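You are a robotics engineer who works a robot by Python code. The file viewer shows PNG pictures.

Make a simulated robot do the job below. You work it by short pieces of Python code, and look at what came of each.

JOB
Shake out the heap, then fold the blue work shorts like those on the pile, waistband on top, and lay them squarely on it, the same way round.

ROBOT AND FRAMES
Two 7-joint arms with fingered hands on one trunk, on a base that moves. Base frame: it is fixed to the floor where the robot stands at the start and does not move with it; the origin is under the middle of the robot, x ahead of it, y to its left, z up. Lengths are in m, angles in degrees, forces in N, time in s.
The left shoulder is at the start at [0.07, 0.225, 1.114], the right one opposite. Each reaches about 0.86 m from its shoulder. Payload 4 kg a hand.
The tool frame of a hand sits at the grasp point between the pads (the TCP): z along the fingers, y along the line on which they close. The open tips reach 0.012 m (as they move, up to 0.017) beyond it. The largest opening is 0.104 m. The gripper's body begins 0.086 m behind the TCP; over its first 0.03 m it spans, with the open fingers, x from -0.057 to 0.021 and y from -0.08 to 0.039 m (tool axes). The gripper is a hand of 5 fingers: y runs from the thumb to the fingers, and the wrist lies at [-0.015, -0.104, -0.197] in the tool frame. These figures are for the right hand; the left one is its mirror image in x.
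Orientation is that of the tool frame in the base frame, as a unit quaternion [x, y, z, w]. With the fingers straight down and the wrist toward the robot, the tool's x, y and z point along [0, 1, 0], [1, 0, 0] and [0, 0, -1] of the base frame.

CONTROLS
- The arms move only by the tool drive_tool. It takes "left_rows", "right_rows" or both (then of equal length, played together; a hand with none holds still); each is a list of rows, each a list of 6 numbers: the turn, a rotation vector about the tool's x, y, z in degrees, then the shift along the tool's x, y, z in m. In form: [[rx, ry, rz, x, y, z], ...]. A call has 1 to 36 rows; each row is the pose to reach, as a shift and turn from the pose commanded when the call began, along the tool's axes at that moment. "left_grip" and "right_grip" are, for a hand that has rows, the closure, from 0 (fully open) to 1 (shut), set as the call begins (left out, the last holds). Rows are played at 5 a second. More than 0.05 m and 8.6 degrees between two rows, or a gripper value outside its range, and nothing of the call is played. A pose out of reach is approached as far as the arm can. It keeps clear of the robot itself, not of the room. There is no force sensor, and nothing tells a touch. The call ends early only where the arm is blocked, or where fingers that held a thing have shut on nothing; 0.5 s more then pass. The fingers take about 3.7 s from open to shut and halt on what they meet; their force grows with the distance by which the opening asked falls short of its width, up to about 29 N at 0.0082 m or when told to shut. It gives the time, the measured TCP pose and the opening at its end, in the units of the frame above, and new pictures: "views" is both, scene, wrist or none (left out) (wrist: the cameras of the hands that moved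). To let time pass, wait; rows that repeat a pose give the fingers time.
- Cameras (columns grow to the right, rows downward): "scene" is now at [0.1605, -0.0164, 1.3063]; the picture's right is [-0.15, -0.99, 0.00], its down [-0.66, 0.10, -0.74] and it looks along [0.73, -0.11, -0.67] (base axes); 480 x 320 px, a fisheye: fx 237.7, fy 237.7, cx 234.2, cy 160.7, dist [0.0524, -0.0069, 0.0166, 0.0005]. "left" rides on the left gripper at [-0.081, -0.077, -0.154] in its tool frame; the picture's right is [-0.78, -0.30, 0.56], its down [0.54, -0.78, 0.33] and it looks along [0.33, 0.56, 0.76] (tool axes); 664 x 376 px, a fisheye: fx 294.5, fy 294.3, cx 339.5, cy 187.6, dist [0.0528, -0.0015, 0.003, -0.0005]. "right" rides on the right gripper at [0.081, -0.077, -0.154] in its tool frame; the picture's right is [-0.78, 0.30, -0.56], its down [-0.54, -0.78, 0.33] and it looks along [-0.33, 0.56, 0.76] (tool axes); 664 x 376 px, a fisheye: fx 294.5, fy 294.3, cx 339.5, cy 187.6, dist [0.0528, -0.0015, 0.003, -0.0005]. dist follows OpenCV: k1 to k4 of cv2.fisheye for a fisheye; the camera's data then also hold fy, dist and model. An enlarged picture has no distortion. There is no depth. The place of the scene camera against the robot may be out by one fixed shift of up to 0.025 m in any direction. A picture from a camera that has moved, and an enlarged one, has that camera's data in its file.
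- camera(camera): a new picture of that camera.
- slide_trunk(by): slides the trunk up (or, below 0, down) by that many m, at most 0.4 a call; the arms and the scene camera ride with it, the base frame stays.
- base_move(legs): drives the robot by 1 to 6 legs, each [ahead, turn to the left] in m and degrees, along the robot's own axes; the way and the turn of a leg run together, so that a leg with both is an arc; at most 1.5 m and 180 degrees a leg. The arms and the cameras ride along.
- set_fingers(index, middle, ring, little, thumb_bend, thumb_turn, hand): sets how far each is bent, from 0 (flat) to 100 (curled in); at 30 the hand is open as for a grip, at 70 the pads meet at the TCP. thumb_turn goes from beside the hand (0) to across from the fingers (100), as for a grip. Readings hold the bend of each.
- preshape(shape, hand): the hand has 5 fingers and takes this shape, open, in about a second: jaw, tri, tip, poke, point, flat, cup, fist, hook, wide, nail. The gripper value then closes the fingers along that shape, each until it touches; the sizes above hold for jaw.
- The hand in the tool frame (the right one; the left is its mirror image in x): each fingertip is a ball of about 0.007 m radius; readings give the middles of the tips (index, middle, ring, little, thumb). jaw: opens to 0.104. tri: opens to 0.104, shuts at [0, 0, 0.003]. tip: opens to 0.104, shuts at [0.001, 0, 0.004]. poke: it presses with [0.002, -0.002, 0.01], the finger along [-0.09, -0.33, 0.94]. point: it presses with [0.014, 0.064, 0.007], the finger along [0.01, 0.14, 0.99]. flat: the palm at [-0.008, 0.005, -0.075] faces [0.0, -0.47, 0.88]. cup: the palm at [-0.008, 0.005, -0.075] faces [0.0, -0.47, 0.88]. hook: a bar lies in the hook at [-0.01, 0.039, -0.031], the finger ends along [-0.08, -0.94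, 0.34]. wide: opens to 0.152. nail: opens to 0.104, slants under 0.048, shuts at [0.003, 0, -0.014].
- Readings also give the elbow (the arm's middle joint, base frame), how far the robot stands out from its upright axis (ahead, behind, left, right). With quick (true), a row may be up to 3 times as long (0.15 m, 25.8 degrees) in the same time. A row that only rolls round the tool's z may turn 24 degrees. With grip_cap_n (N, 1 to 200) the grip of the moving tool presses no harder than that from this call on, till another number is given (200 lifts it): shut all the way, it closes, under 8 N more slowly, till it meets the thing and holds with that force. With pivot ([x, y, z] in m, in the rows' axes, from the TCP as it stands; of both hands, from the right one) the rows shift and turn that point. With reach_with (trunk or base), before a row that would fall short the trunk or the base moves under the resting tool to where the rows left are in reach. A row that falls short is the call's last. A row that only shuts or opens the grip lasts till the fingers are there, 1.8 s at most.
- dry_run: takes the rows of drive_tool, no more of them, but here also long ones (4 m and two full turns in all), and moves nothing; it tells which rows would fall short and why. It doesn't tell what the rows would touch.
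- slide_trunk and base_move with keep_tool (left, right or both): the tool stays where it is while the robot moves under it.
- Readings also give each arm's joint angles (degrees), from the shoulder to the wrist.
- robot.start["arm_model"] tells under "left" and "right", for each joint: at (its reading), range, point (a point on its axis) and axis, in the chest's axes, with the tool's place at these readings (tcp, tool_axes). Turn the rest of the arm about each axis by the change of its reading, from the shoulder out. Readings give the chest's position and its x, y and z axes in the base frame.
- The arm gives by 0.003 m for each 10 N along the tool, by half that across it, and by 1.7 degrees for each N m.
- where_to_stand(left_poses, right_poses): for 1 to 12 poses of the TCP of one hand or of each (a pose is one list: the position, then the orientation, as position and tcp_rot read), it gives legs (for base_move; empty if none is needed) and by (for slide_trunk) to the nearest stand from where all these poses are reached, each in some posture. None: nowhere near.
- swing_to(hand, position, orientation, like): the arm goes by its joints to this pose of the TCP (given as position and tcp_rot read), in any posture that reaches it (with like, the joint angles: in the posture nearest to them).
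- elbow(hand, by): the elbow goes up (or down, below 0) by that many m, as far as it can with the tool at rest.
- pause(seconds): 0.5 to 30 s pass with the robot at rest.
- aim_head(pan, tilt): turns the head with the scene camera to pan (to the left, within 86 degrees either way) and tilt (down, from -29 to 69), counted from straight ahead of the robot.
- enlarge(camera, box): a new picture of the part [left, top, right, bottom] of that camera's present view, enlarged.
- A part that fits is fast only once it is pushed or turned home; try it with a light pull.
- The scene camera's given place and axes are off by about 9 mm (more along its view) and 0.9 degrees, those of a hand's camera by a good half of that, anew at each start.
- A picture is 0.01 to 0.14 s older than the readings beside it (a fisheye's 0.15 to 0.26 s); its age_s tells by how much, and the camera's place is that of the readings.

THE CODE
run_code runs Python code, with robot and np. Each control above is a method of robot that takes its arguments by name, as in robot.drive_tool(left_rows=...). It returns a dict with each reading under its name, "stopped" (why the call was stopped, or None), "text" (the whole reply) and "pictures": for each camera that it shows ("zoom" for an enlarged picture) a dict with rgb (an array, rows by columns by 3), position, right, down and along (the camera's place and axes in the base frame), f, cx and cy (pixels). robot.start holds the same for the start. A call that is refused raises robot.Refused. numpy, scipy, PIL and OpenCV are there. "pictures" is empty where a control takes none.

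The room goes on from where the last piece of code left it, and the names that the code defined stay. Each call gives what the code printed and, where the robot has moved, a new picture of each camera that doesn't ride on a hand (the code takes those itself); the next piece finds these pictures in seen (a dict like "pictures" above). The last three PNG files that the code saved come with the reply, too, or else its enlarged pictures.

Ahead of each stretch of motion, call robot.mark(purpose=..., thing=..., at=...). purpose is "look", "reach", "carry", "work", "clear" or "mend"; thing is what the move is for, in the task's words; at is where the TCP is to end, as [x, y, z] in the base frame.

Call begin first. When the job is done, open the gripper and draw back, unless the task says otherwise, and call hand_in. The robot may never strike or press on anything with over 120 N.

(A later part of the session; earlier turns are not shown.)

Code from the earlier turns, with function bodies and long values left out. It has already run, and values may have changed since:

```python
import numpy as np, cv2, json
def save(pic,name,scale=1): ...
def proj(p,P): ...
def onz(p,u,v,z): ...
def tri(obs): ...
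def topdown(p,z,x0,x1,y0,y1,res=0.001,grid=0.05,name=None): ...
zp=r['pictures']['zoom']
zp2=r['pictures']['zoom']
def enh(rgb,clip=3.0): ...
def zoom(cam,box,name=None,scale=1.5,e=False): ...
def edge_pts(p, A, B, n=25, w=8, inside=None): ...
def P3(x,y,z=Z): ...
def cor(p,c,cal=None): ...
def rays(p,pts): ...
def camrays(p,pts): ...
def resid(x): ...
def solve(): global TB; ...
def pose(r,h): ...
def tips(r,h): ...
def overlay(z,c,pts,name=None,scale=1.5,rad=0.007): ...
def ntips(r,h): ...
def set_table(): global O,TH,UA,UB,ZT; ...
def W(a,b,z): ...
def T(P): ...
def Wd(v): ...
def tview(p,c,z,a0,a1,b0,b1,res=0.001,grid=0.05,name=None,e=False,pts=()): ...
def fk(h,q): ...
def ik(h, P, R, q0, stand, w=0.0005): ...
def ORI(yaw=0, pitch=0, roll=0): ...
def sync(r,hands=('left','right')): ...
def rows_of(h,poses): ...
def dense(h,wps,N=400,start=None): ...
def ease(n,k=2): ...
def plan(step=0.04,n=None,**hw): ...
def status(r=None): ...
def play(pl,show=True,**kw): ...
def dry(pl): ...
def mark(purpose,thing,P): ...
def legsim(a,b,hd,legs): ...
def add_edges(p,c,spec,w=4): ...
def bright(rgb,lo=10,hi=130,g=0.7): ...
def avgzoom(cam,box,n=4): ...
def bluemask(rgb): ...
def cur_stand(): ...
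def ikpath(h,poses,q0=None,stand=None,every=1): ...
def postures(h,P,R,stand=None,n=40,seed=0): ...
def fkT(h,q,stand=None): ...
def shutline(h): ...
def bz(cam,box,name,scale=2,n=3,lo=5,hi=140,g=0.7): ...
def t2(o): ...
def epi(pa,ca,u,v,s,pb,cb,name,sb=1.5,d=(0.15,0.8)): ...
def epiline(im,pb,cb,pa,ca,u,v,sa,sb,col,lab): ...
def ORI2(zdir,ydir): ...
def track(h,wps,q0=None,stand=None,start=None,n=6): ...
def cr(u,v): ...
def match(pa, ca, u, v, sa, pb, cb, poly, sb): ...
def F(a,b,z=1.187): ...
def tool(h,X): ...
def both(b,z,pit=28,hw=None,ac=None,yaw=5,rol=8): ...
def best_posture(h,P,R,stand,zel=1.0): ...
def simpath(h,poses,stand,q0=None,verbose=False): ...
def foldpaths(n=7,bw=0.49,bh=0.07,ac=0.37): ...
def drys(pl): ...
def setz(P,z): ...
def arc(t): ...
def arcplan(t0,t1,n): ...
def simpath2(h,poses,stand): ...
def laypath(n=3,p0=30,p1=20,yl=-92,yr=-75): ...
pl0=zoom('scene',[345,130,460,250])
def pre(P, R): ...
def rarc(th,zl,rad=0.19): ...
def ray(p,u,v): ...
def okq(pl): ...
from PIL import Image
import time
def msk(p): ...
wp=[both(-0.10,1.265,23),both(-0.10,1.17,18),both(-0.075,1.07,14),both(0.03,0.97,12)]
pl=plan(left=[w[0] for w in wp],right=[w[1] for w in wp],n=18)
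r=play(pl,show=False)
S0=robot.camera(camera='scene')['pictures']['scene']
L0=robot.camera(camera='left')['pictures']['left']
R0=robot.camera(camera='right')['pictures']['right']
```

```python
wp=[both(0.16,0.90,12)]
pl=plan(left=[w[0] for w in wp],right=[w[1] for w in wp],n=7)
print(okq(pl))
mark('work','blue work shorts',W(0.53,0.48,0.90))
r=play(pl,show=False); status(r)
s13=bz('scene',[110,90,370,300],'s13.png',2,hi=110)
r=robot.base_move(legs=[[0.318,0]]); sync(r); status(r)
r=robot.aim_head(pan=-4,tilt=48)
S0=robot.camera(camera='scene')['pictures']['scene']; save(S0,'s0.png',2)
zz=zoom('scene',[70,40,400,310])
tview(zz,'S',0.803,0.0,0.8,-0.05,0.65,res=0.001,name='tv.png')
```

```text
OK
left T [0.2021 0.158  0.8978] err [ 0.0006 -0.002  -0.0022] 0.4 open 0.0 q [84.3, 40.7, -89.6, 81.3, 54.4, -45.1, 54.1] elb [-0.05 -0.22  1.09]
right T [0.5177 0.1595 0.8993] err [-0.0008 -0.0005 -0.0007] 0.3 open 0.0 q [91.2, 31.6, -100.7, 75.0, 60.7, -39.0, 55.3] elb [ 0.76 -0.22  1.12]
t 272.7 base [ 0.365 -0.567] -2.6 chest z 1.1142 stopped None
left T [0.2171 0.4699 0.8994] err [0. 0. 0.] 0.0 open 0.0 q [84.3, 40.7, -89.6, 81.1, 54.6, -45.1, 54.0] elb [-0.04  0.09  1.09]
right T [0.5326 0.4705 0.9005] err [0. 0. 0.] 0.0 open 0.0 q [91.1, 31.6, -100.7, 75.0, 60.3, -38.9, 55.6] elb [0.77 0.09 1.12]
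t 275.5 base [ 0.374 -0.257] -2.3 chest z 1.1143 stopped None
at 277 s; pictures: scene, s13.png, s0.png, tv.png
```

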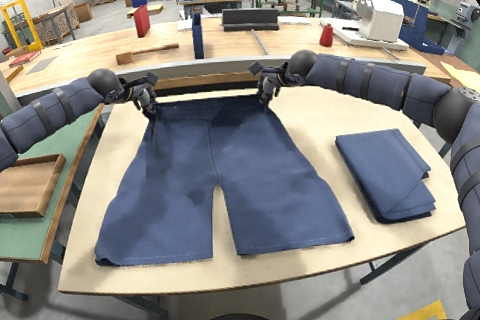

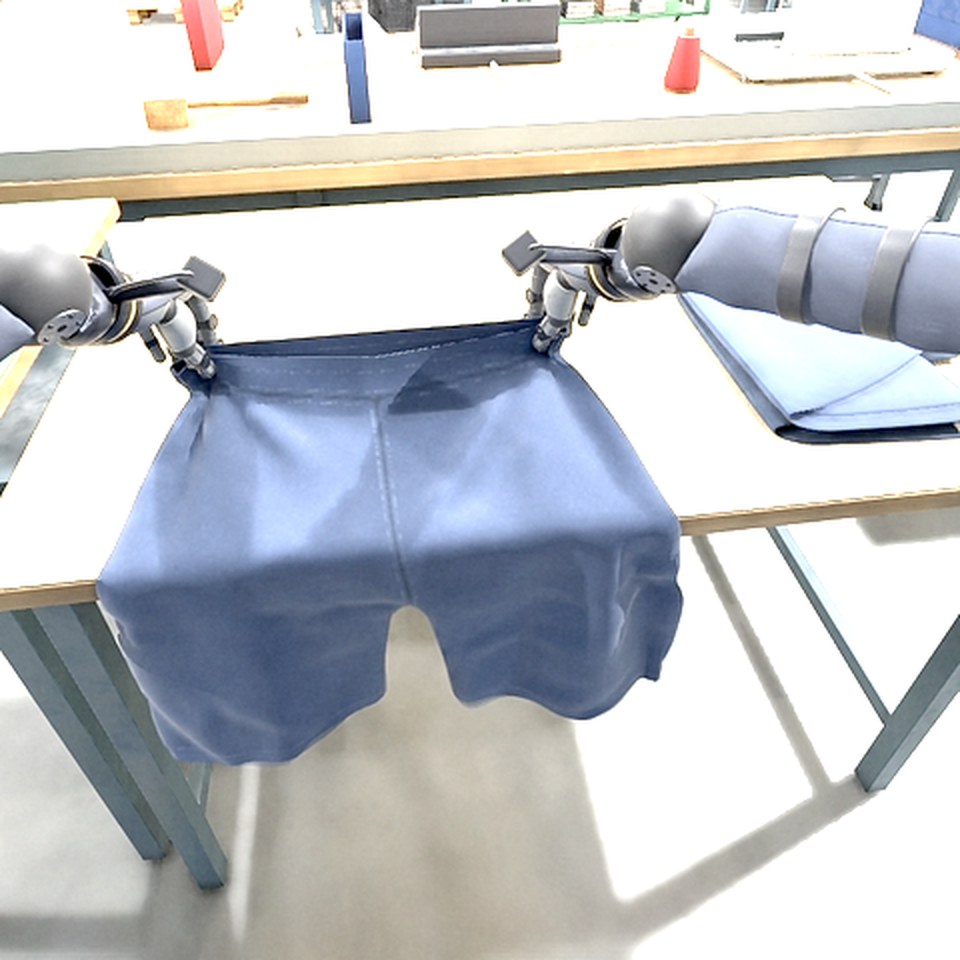

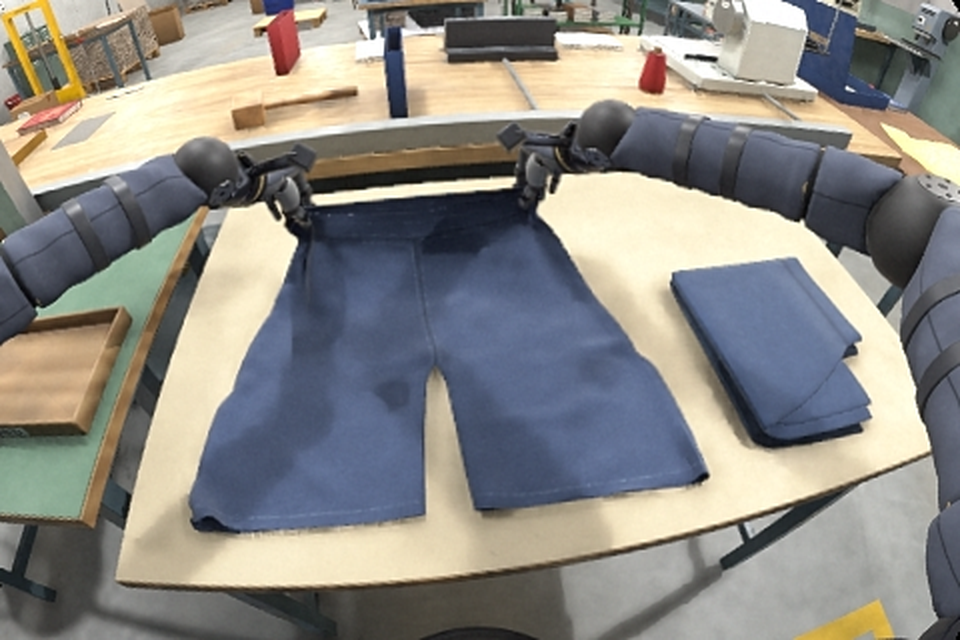

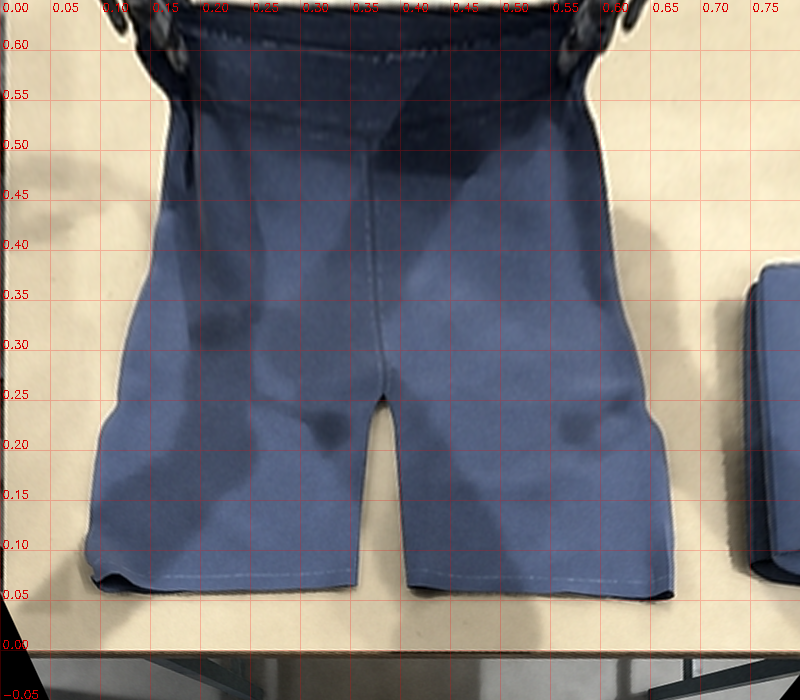

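```python
AC=0.375
wp=[both(0.488,0.86,0,yaw=3,rol=4),both(0.501,0.826,-10,yaw=2,rol=2)]
pl=plan(left=[w[0] for w in wp],right=[w[1] for w in wp],n=8)
print(okq(pl))
mark('carry','waistband of the blue work shorts',wp[-1][1][0])
r=play(pl,show=False); status(r)
mark('clear','waistband of the blue work shorts',W(0.53,0.5,0.91))
pl=plan(left=[wp[-1][0]],right=[wp[-1][1]],n=6)
r=play(pl,show=False,left_grip=0.5,right_grip=0.5); status(r)
s14=bz('scene',[120,70,300,170],'s14.png',2,hi=110)
L0=robot.camera(camera='left')['pictures']['left']; R0=robot.camera(camera='right')['pictures']['right']
save(L0,'l0.png',1.5); save(R0,'r0.png',1.5)
```

```text
OK
left T [0.2174 0.5018 0.8243] err [ 0.0009  0.0008 -0.0017] 0.2 open 0.0 q [82.2, 17.6, -88.3, 38.8, 76.3, -58.3, 25.8] elb [0.09 0.14 1.07]
right T [0.5332 0.5019 0.8245] err [-0.0003  0.0009 -0.0015] 0.4 open 0.0 q [83.6, 3.2, -94.2, 20.0, 87.6, -55.8, 14.6] elb [0.62 0.13 1.08]
t 278.9 base [ 0.374 -0.257] -2.3 chest z 1.1142 stopped None
left T [0.2168 0.5021 0.8243] err [ 0.0003  0.0011 -0.0017] 0.1 open 0.0522 q [82.2, 17.7, -88.3, 38.9, 76.3, -58.3, 25.9] elb [0.09 0.14 1.07]
right T [0.5338 0.5023 0.8246] err [ 0.0003  0.0013 -0.0014] 0.2 open 0.0522 q [83.7, 3.3, -94.3, 20.3, 87.5, -55.7, 14.8] elb [0.62 0.13 1.08]
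t 281.0 base [ 0.374 -0.257] -2.3 chest z 1.1142 stopped None
at 281 s; pictures: scene, s14.png, l0.png, r0.png
```

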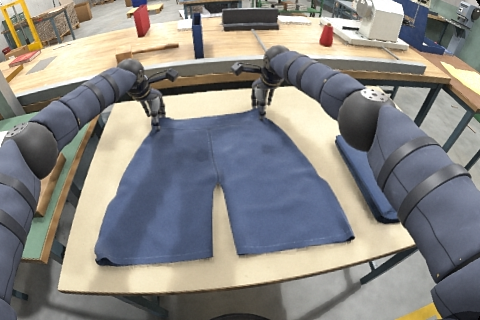

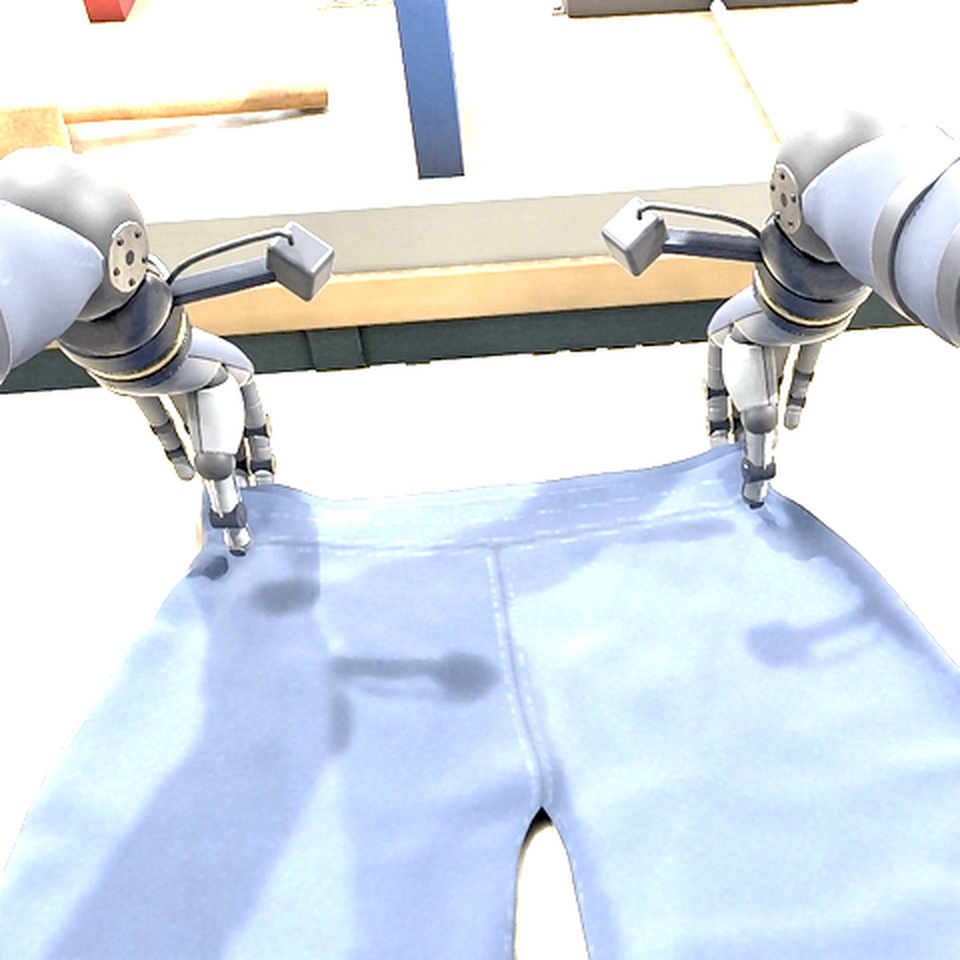

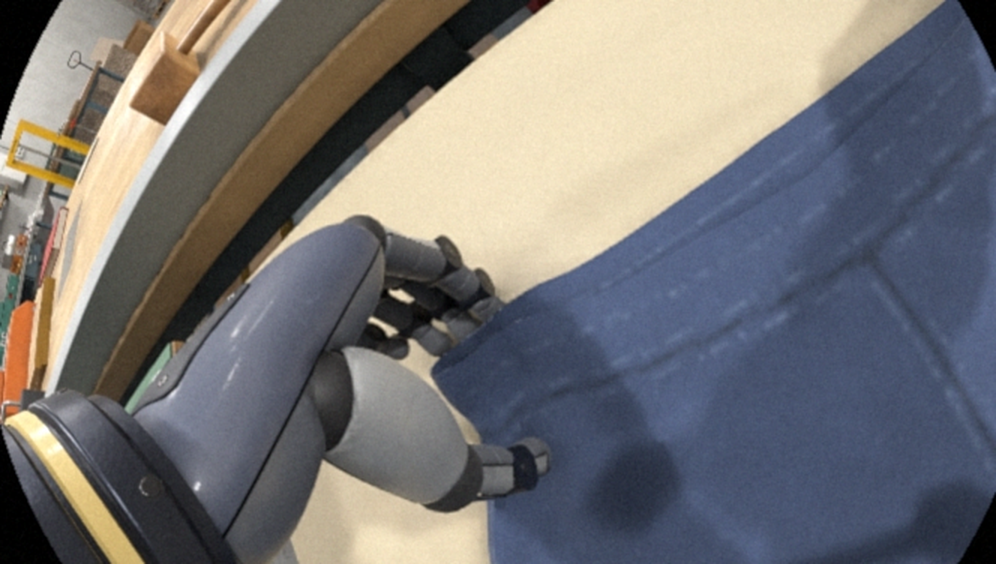

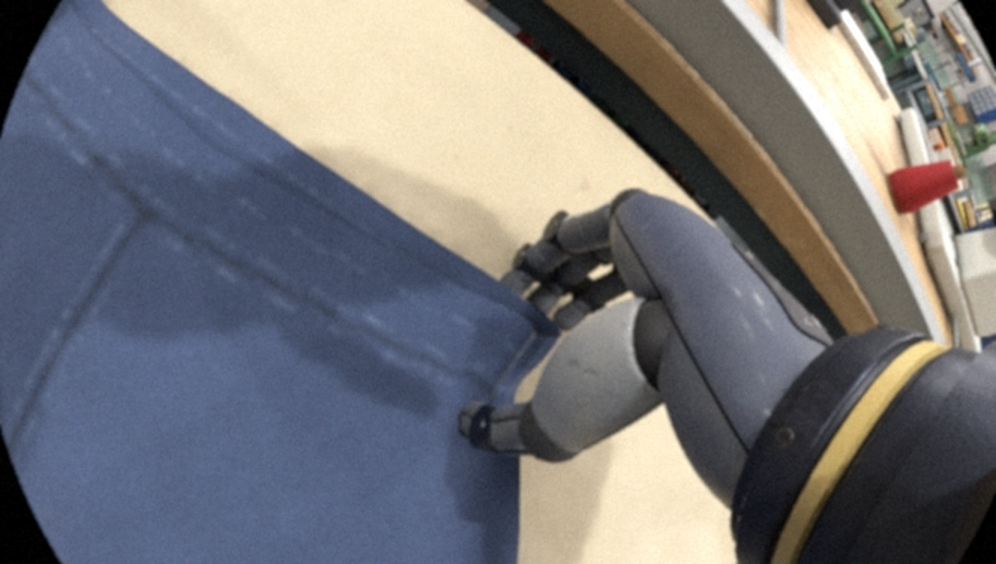

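```python
wp=[both(0.516,0.838,-8,yaw=2,rol=2),both(0.505,0.91,0,yaw=10,rol=2)]
pl=plan(left=[w[0] for w in wp],right=[w[1] for w in wp],n=6)
print(okq(pl))
r=play(pl,show=False); status(r)
zz=zoom('scene',[70,40,400,310])
tview(zz,'S',0.804,0.0,0.8,-0.02,0.62,res=0.0008,name='tv.png')
s15=bz('scene',[85,235,135,280],'s15.png',2,hi=130)
L1=robot.camera(camera='left')['pictures']['left']
c=proj(cor(L1,'L'),W(0.21,0.50,0.805)); print(c)
l15=bz('left',[int(c[0]-70),max(0,int(c[1]-70)),int(c[0]+70),min(376,int(c[1]+70))],'l15.png',1.5)
```

```text
OK
left T [0.2157 0.5062 0.9088] err [-0.0008  0.0012 -0.0012] 0.2 open 0.0522 q [88.6, 27.2, -88.7, 55.8, 74.8, -55.2, 26.4] elb [0.03 0.13 1.11]
right T [0.5332 0.5056 0.9086] err [-0.0003  0.0006 -0.0014] 0.3 open 0.0522 q [91.8, 16.8, -96.9, 46.0, 85.1, -51.2, 21.1] elb [0.69 0.12 1.12]
t 282.7 base [ 0.374 -0.257] -2.3 chest z 1.1139 stopped None
[394.47249141 281.09079567]
at 283 s; pictures: scene, tv.png, s15.png, l15.png
```

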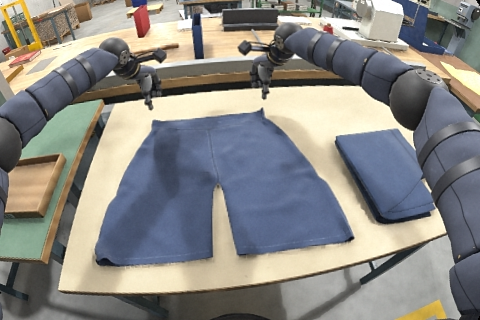

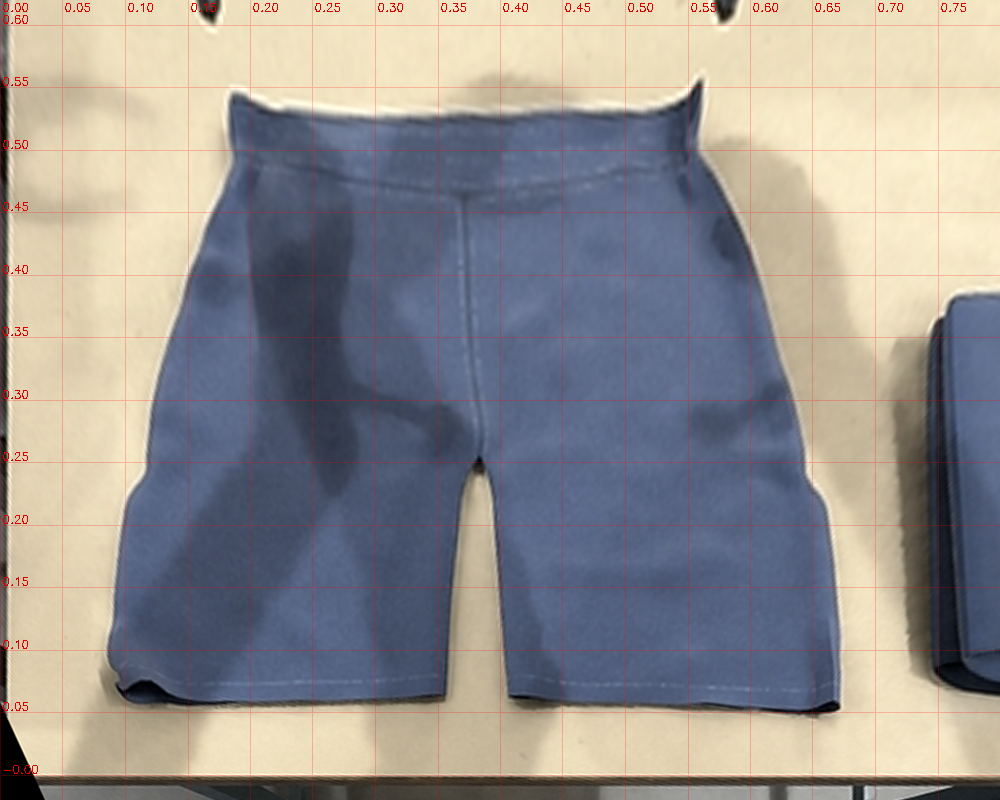

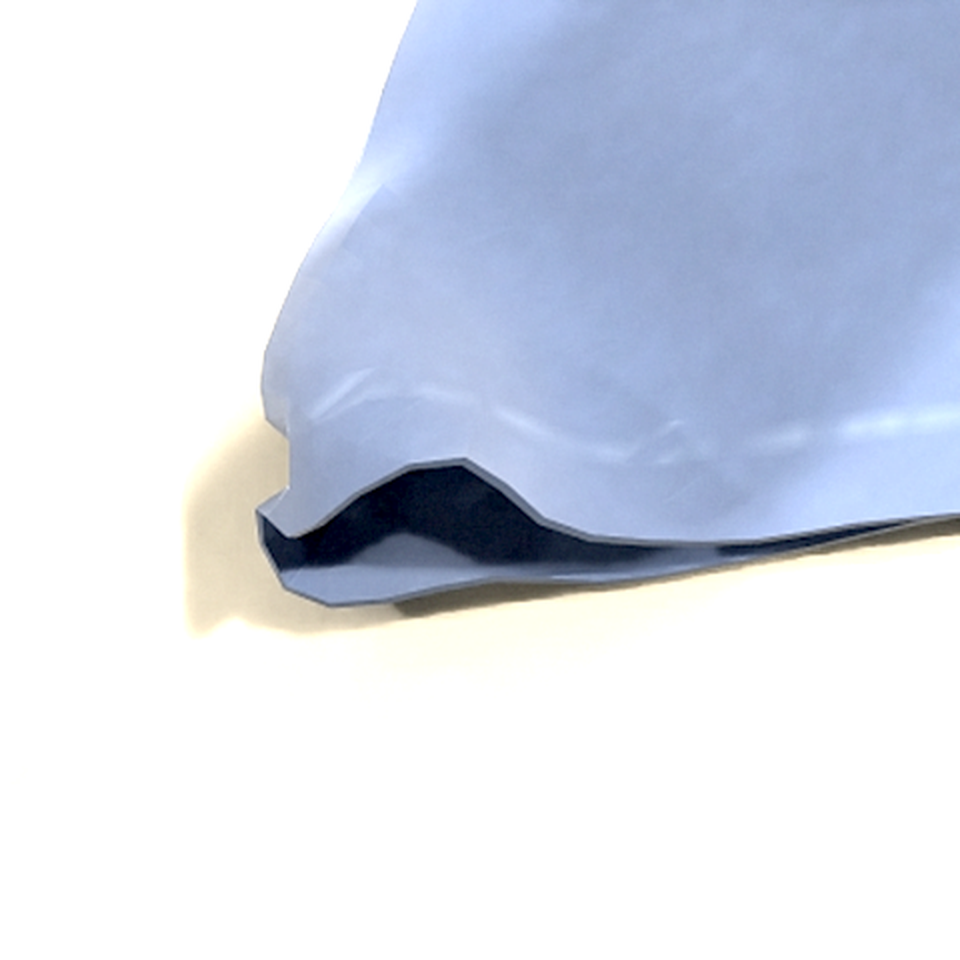

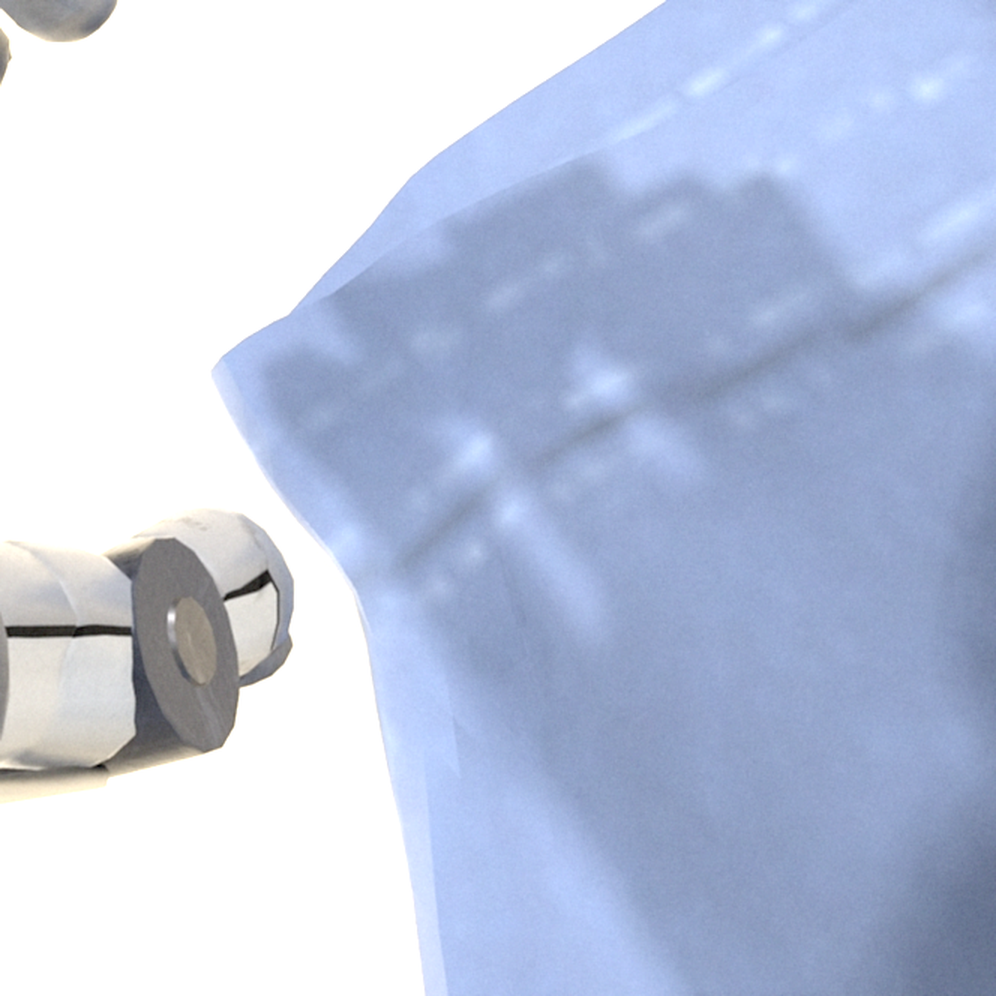

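```python
s16=bz('scene',[130,100,190,150],'s16.png',2,hi=130)
PLg=W(0.197,0.489,0.8125); RLg=ORI(-72,3,4)
PRg=W(0.098,0.090,0.8125); RRg=ORI(80,-3,0)
Lw=[(W(0.205,0.497,0.90),ORI(-45,2,1)),(setz(PLg,0.86),RLg)]
Rw=[(W(0.33,0.29,0.93),ORI(48,-1,1)),(W(0.14,0.125,0.89),ORI(75,-3,0)),(setz(PRg,0.86),RRg)]
pl=plan(left=Lw,right=Rw,n=18)
print(okq(pl))
if okq(pl)=='OK':
    mark('reach','left side seam of the blue work shorts',PRg)
    r=play(pl,show=False); status(r)
    L1=robot.camera(camera='left')['pictures']['left']; R1=robot.camera(camera='right')['pictures']['right']
    c=proj(cor(L1,'L'),W(0.20,0.50,0.805)); print(c)
    l16=bz('left',[int(c[0]-90),max(0,int(c[1]-90)),int(c[0]+90),min(376,int(c[1]+90))],'l16.png',1.5)
    c=proj(cor(R1,'R'),W(0.11,0.08,0.805)); print(c)
    r16=bz('right',[int(c[0]-90),max(0,int(c[1]-90)),int(c[0]+90),min(376,int(c[1]+90))],'r16.png',1.5)
```

```text
OK
left T [0.1974 0.4894 0.8587] err [ 0.0004  0.0004 -0.0013] 0.3 open 0.0522 q [81.2, 15.8, -67.6, 16.6, 106.4, -72.3, -78.1] elb [0.1  0.15 1.07]
right T [0.0977 0.0906 0.8588] err [-0.0003  0.0006 -0.0012] 0.2 open 0.0522 q [82.2, -16.6, -92.9, 84.1, 70.7, -56.6, 22.1] elb [0.5  0.12 1.07]
t 286.8 base [ 0.374 -0.257] -2.3 chest z 1.1144 stopped None
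[366.65520105 264.7999966 ]
[285.34522385 252.68954408]
at 287 s; pictures: scene, s16.png, l16.png, r16.png
```

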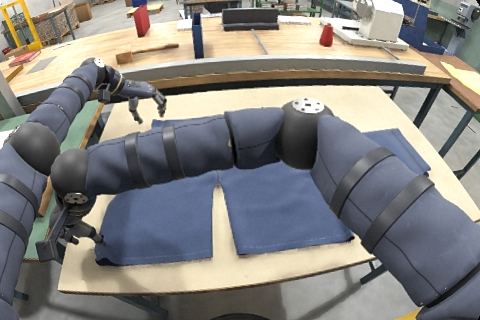

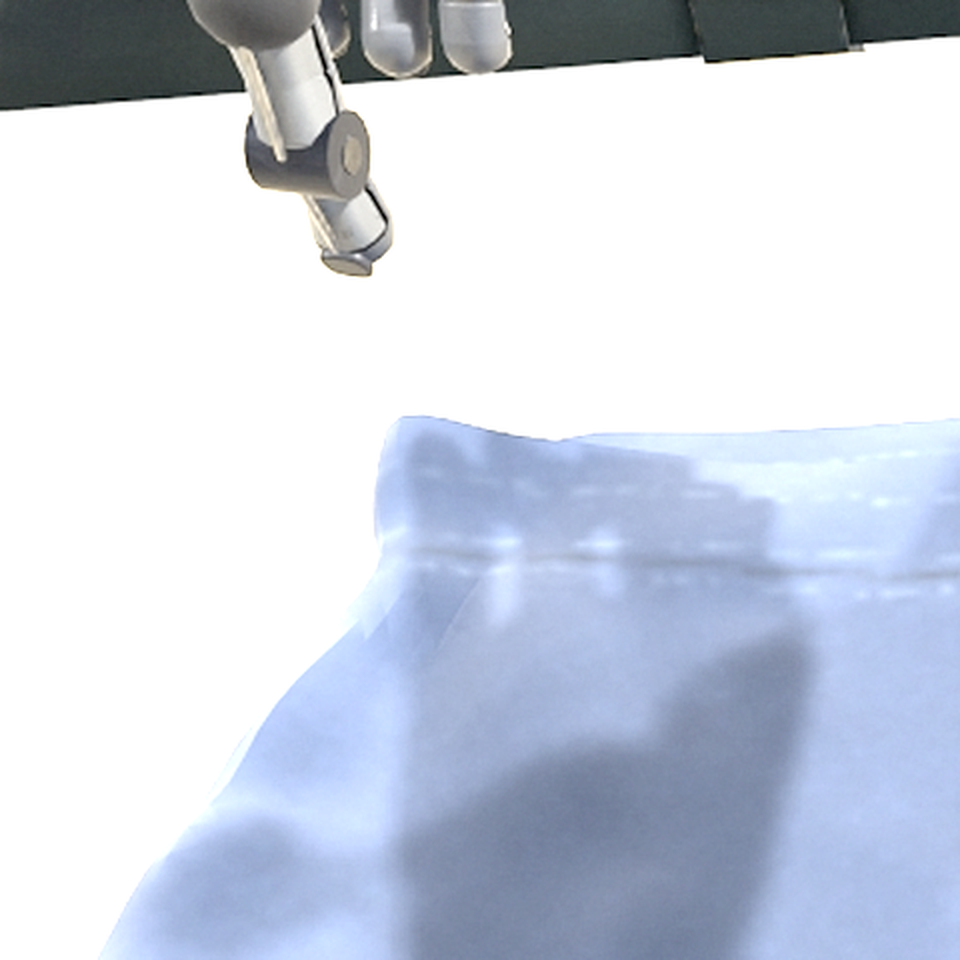

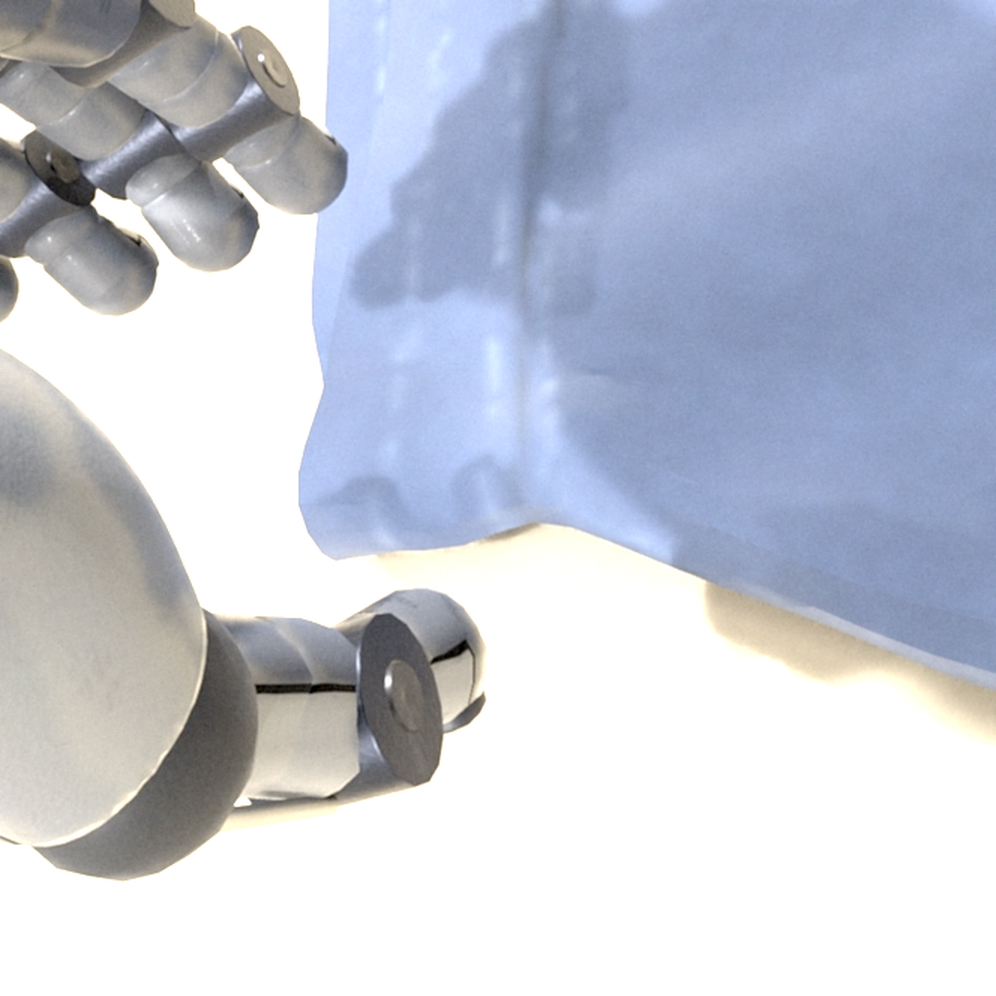

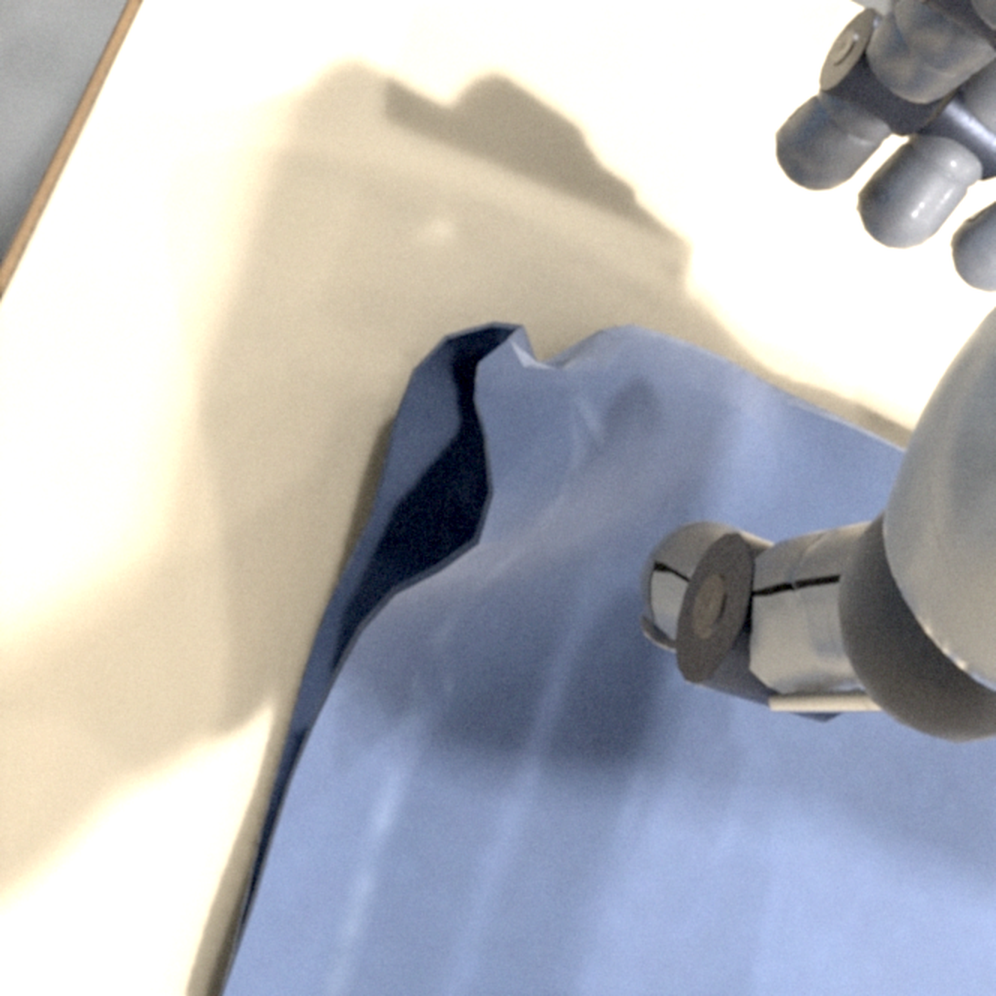

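```python
print('waist corner'); t2([(l15,'L',213,370,1.5),(l16,'L',335,558,1.5),(s16,'S',400,420,2)])
print('band at seam'); t2([(l15,'L',358,592,1.5),(l16,'L',540,522,1.5),(s16,'S',385,552,2)])
print('hem corner'); t2([(s15,'S',258,511,2),(r16,'R',520,326,1.5)])
print('hem bulge'); t2([(s15,'S',466,460,2),(r16,'R',478,543,1.5)])
seamS=[(290,445),(266,418),(262,385),(267,345),(300,265),(355,175),(385,80),(416,0)]
for (u,v) in [(625,326),(700,352),(800,402),(900,449)]:
    match(r16,'R',u,v,1.5,s15,'S',seamS,2)
```

```text
waist corner
[0.187 0.528 0.813] [0.0025, 0.0036, 0.004]
band at seam
[0.188 0.49  0.808] [0.0018, 0.0018, 0.0023]
hem corner
[0.092 0.071 0.803] [0.0011, 0.0011]
hem bulge
[0.129 0.069 0.818] [0.0008, 0.0008]
(625, 326) [0.082 0.092 0.795] 0.0003 (264, 405)
(700, 352) [0.084 0.105 0.8  ] 0.0003 (284, 304)
(800, 402) [0.082 0.134 0.79 ] 0.0003 (363, 149)
(900, 449) [0.085 0.158 0.792] 0.0002 (415, 3)
at 287 s; pictures: none, as the robot has not moved
```

```python
tview(R1,'R',0.806,0.0,0.25,-0.02,0.2,res=0.0003,grid=0.02,name='tvr.png')
tview(L1,'L',0.806,0.12,0.37,0.38,0.6,res=0.0003,grid=0.02,name='tvl.png')
```

```text
at 287 s; pictures: tvr.png, tvl.png
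```

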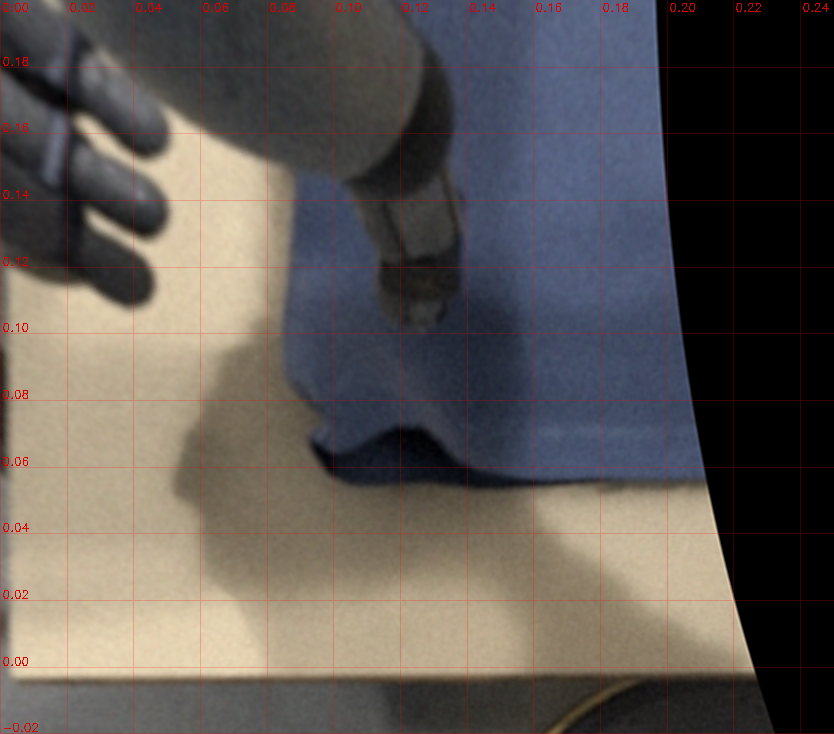

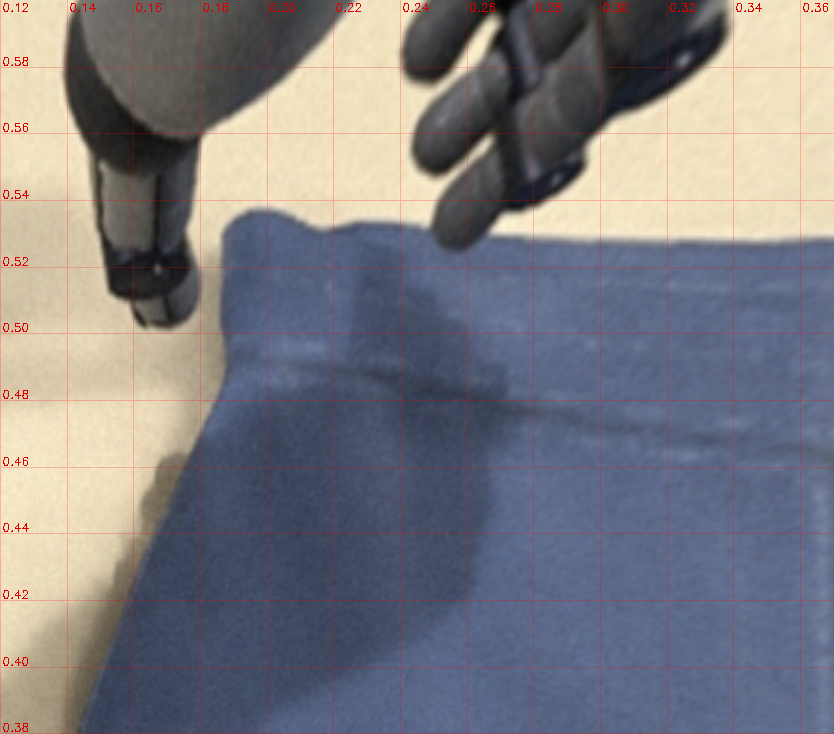

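```python
X=W(0.99,0.33,0.83)
res=[]
for k,v in list(globals().items()):
    if isinstance(v,dict) and 'rgb' in v and 'position' in v:
        try:
            c=proj(v,X); h,w=v['rgb'].shape[:2]
            d=np.linalg.norm(np.array(v['position'])-X)
            if 0<c[0]<w and 0<c[1]<h and np.dot(X-np.array(v['position']),v['along'])>0: res.append((round(v['f']/d),k,np.round(c),np.round(T(np.array(v['position'])),2)))
        except Exception as e: pass
for x in sorted(res,key=lambda t:-t[0])[:15]: print(x)
import os,glob
print(os.getcwd(), len(glob.glob('*.png')))
print(sorted(glob.glob('*.png'),key=os.path.getmtime)[:60])
```

```text
(1468, 'zp2', array([16., 83.]), array([ 0.03, -0.25,  1.31]))
(1329, 'l4', array([370., 101.]), array([0.18, 0.15, 1.13]))
(1329, 'l5', array([370., 101.]), array([0.18, 0.15, 1.13]))
(1061, 'zsr', array([ 31., 326.]), array([ 0.03, -0.25,  1.31]))
(1042, 'k7', array([381., 367.]), array([-0.01,  0.22,  1.2 ]))
(936, 'zr', array([569.,  34.]), array([ 0.34, -0.08,  1.27]))
(845, 'zp', array([210., 173.]), array([ 0.03, -0.25,  1.31]))
(649, 'pl0', array([240., 124.]), array([ 0.38, -0.09,  1.3 ]))
(600, 'z1', array([188., 203.]), array([ 0.03, -0.25,  1.31]))
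(525, 'l1', array([304., 393.]), array([0.08, 0.19, 1.32]))
(506, 'l3', array([346., 402.]), array([0.08, 0.19, 1.32]))
(450, 'k3', array([173., 459.]), array([-0.01,  0.22,  1.2 ]))
(334, 's13', array([429., 143.]), array([ 0.38, -0.4 ,  1.32]))
(318, 's1', array([453., 379.]), array([ 0.39, -0.07,  1.42]))
(297, 'zz', array([447., 192.]), array([ 0.39, -0.1 ,  1.3 ]))
/workdir/runs/start0 41
['a.png', 'b.png', 'c.png', 's3.png', 'l3.png', 'r3.png', 'r4.png', 's4.png', 'l4.png', 's5.png', 'l5.png', 'l6.png', 's6.png', 'l7.png', 's7.png', 'l8.png', 's8.png', 's9.png', 'r9.png', 'l9.png', 'r10.png', 's10.png', 'o.png', 'r11.png', 's11.png', 's12.png', 'l12.png', 'r12.png', 's13.png', 's0.png', 's14.png', 'l0.png', 'r0.png', 'tv.png', 's15.png', 'l15.png', 's16.png', 'l16.png', 'r16.png', 'tvr.png', 'tvl.png']
at 287 s; pictures: none, as the robot has not moved
```

```python
def enh(p,name,scale=2,lo=30,hi=170,g=0.9,box=None):
    a=p['rgb'].astype(float)
    if box: a=a[box[1]:box[3],box[0]:box[2]]
    a=np.clip((a-lo)/(hi-lo),0,1)**g*255
    im=Image.fromarray(a.astype(np.uint8)); im=im.resize((int(im.width*scale),int(im.height*scale)),Image.LANCZOS); im.save(name)
enh(pl0,'a.png',2); enh(zp2,'b.png',2); enh(zp,'c.png',2)
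```

```text
at 287 s; pictures: a.png, b.png, c.png
```

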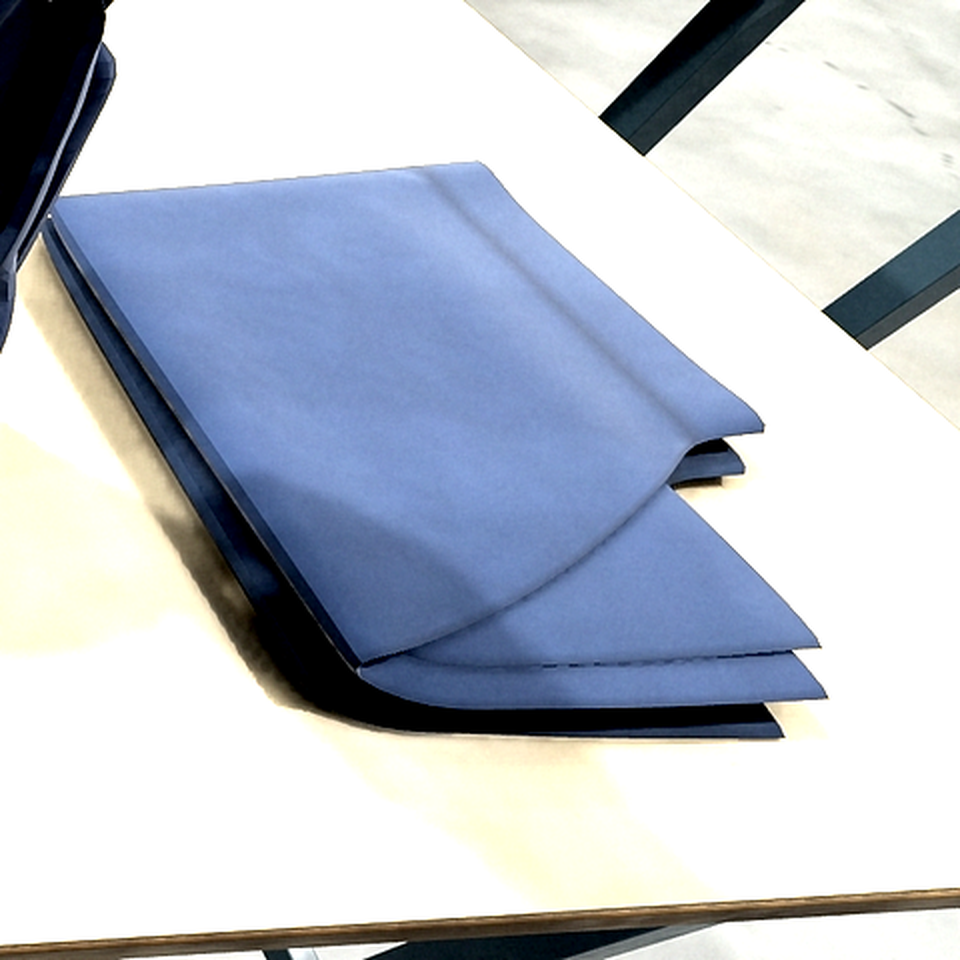

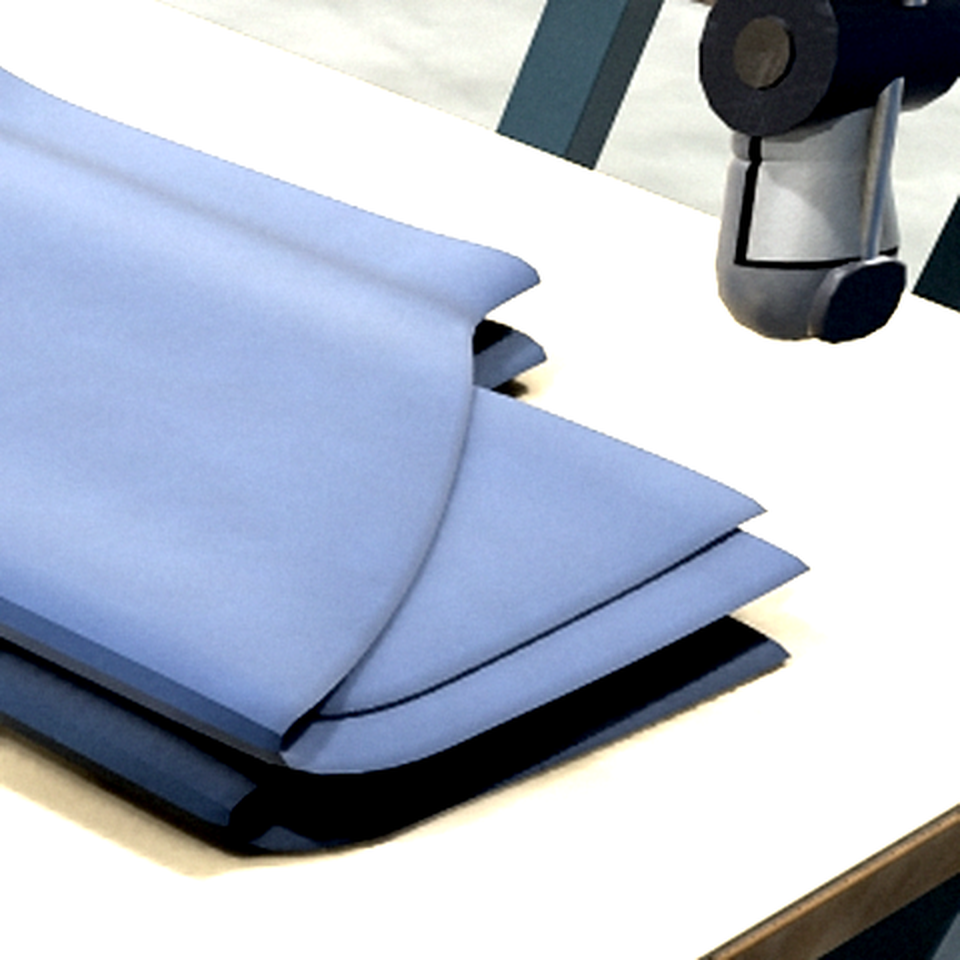

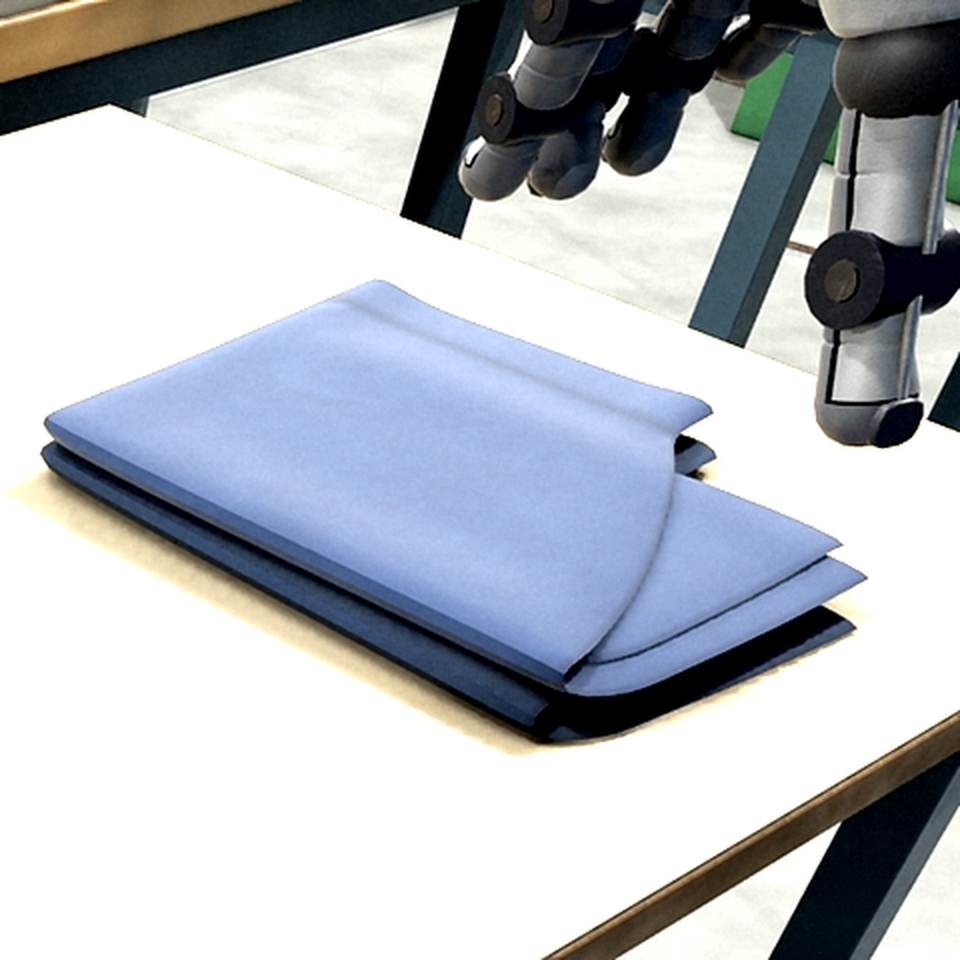

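```python
PLg=W(0.197,0.490,0.8128); PRg=W(0.094,0.089,0.8128)
pl=plan(left=[(PLg,RLg)],right=[(PRg,RRg)],n=5)
r=play(pl,show=False); status(r)
print(tips(r,'left')); print(tips(r,'right'))
yl=RLg.apply([0,1,0]); yl[2]=0; yl/=np.linalg.norm(yl)
yr=RRg.apply([0,-1,0]); yr[2]=0; yr/=np.linalg.norm(yr)
PL2=PLg+0.024*yl; PR2=PRg+0.024*yr
pl={'left':[(PLg+(PL2-PLg)*min(1,(i+1)/9),RLg) for i in range(10)],'right':[(PRg+(PR2-PRg)*min(1,(i+1)/9),RRg) for i in range(10)]}
r=play(pl,show=False,left_grip=1.0,right_grip=1.0); status(r)
L1=robot.camera(camera='left')['pictures']['left']; R1=robot.camera(camera='right')['pictures']['right']
c=proj(cor(L1,'L'),PL2)
l17=bz('left',[int(c[0]-80),max(0,int(c[1]-80)),int(c[0]+80),min(376,int(c[1]+80))],'l17.png',1.5)
c=proj(cor(R1,'R'),PR2)
r17=bz('right',[int(c[0]-80),max(0,int(c[1]-80)),int(c[0]+80),min(376,int(c[1]+80))],'r17.png',1.5)
s17=bz('scene',[70,220,140,285],'s17.png',2)
```

```text
clock: 287.4
left_position: [0.9055, 0.1439, 0.8587]
left_tcp_rot: [0.931, 0.364, 0.04, 0.011]
left_opening: 0.0522
left_shape: jaw
left_bend: [50.0, 50.0, 50.0, 50.0, 51.0, 100.0]
left_fingertips: [[-0.0067, 0.0328, 0.0045], [0.0114, 0.0334, 0.0043], [0.0279, 0.0334, 0.0017], [0.0436, 0.0355, -0.0118], [0.0003, -0.0342, 0.0034]]
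left_joint angles: [81.2, 15.8, -67.7, 16.6, 106.3, -72.3, -78.0]
left_elbow: [0.551, 0.093, 1.073]
left hand out of reach, approached as far as the arm can: row 1 (row 1: the arm would meet the other arm; short by 0.005 m and 0.0 degrees)
right_position: [0.5017, 0.0
left T [0.1974 0.4895 0.8587] err [0. 0. 0.] 0.0 open 0.0522 q [81.2, 15.8, -67.7, 16.6, 106.3, -72.3, -78.0] elb [0.1  0.15 1.07]
right T [0.0977 0.0909 0.854 ] err [0. 0. 0.] 0.0 open 0.0522 q [81.7, -16.6, -93.3, 84.0, 70.2, -56.2, 22.3] elb [0.5  0.11 1.07]
t 287.4 base [ 0.374 -0.257] -2.3 chest z 1.1144 stopped None
[[0.9231462  0.11528751 0.8553959 ]
 [0.93678592 0.1271163  0.85682691]
 [0.94865082 0.13828061 0.86051369]
 [0.96045189 0.14726492 0.87511392]
 [0.88287285 0.1692706  0.85363688]]
[[0.48794521 0.09787186 0.84880093]
 [0.50344517 0.10223086 0.84834247]
 [0.51934804 0.10785652 0.85212939]
 [0.53335979 0.11408433 0.86477752]
 [0.50973031 0.03464864 0.85276629]]
clock: 288.0
left_position: [0.9057, 0.144, 0.8503]
left_tcp_rot: [0.93, 0.365, 0.039, 0.011]
left_opening: 0.037
left_shape: jaw
left_bend: [55.0, 56.0, 55.0, 55.0, 55.0, 100.0]
left_fingertips: [[-0.0063, 0.0255, 0.0045], [0.0116, 0.0249, 0.0036], [0.0275, 0.0272, 0.0015], [0.0432, 0.0278, -0.0125], [0.0002, -0.0282, 0.0035]]
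left_joint angles: [80.9, 14.6, -67.5, 14.1, 106.5, -72.2, -79.7]
left_elbow: [0.555, 0.088, 1.07]
left hand out of reach, approached as far as the arm can: row 1 (row 1: the arm would meet the other arm; short by 0.037 m and 0.0 degrees)
right_position: [0.4989, 0.0682
left T [0.1974 0.4898 0.8503] err [0. 0. 0.] 0.0 open 0.037 q [80.9, 14.6, -67.5, 14.1, 106.5, -72.2, -79.7] elb [0.1  0.15 1.07]
right T [0.096  0.0886 0.8135] err [0. 0. 0.] 0.0 open 0.0411 q [72.0, -16.6, -92.0, 82.5, 61.4, -58.4, 19.7] elb [0.5  0.1  1.02]
t 288.0 base [ 0.374 -0.257] -2.3 chest z 1.1136 stopped None
at 290 s; pictures: scene, l17.png, r17.png, s17.png
```

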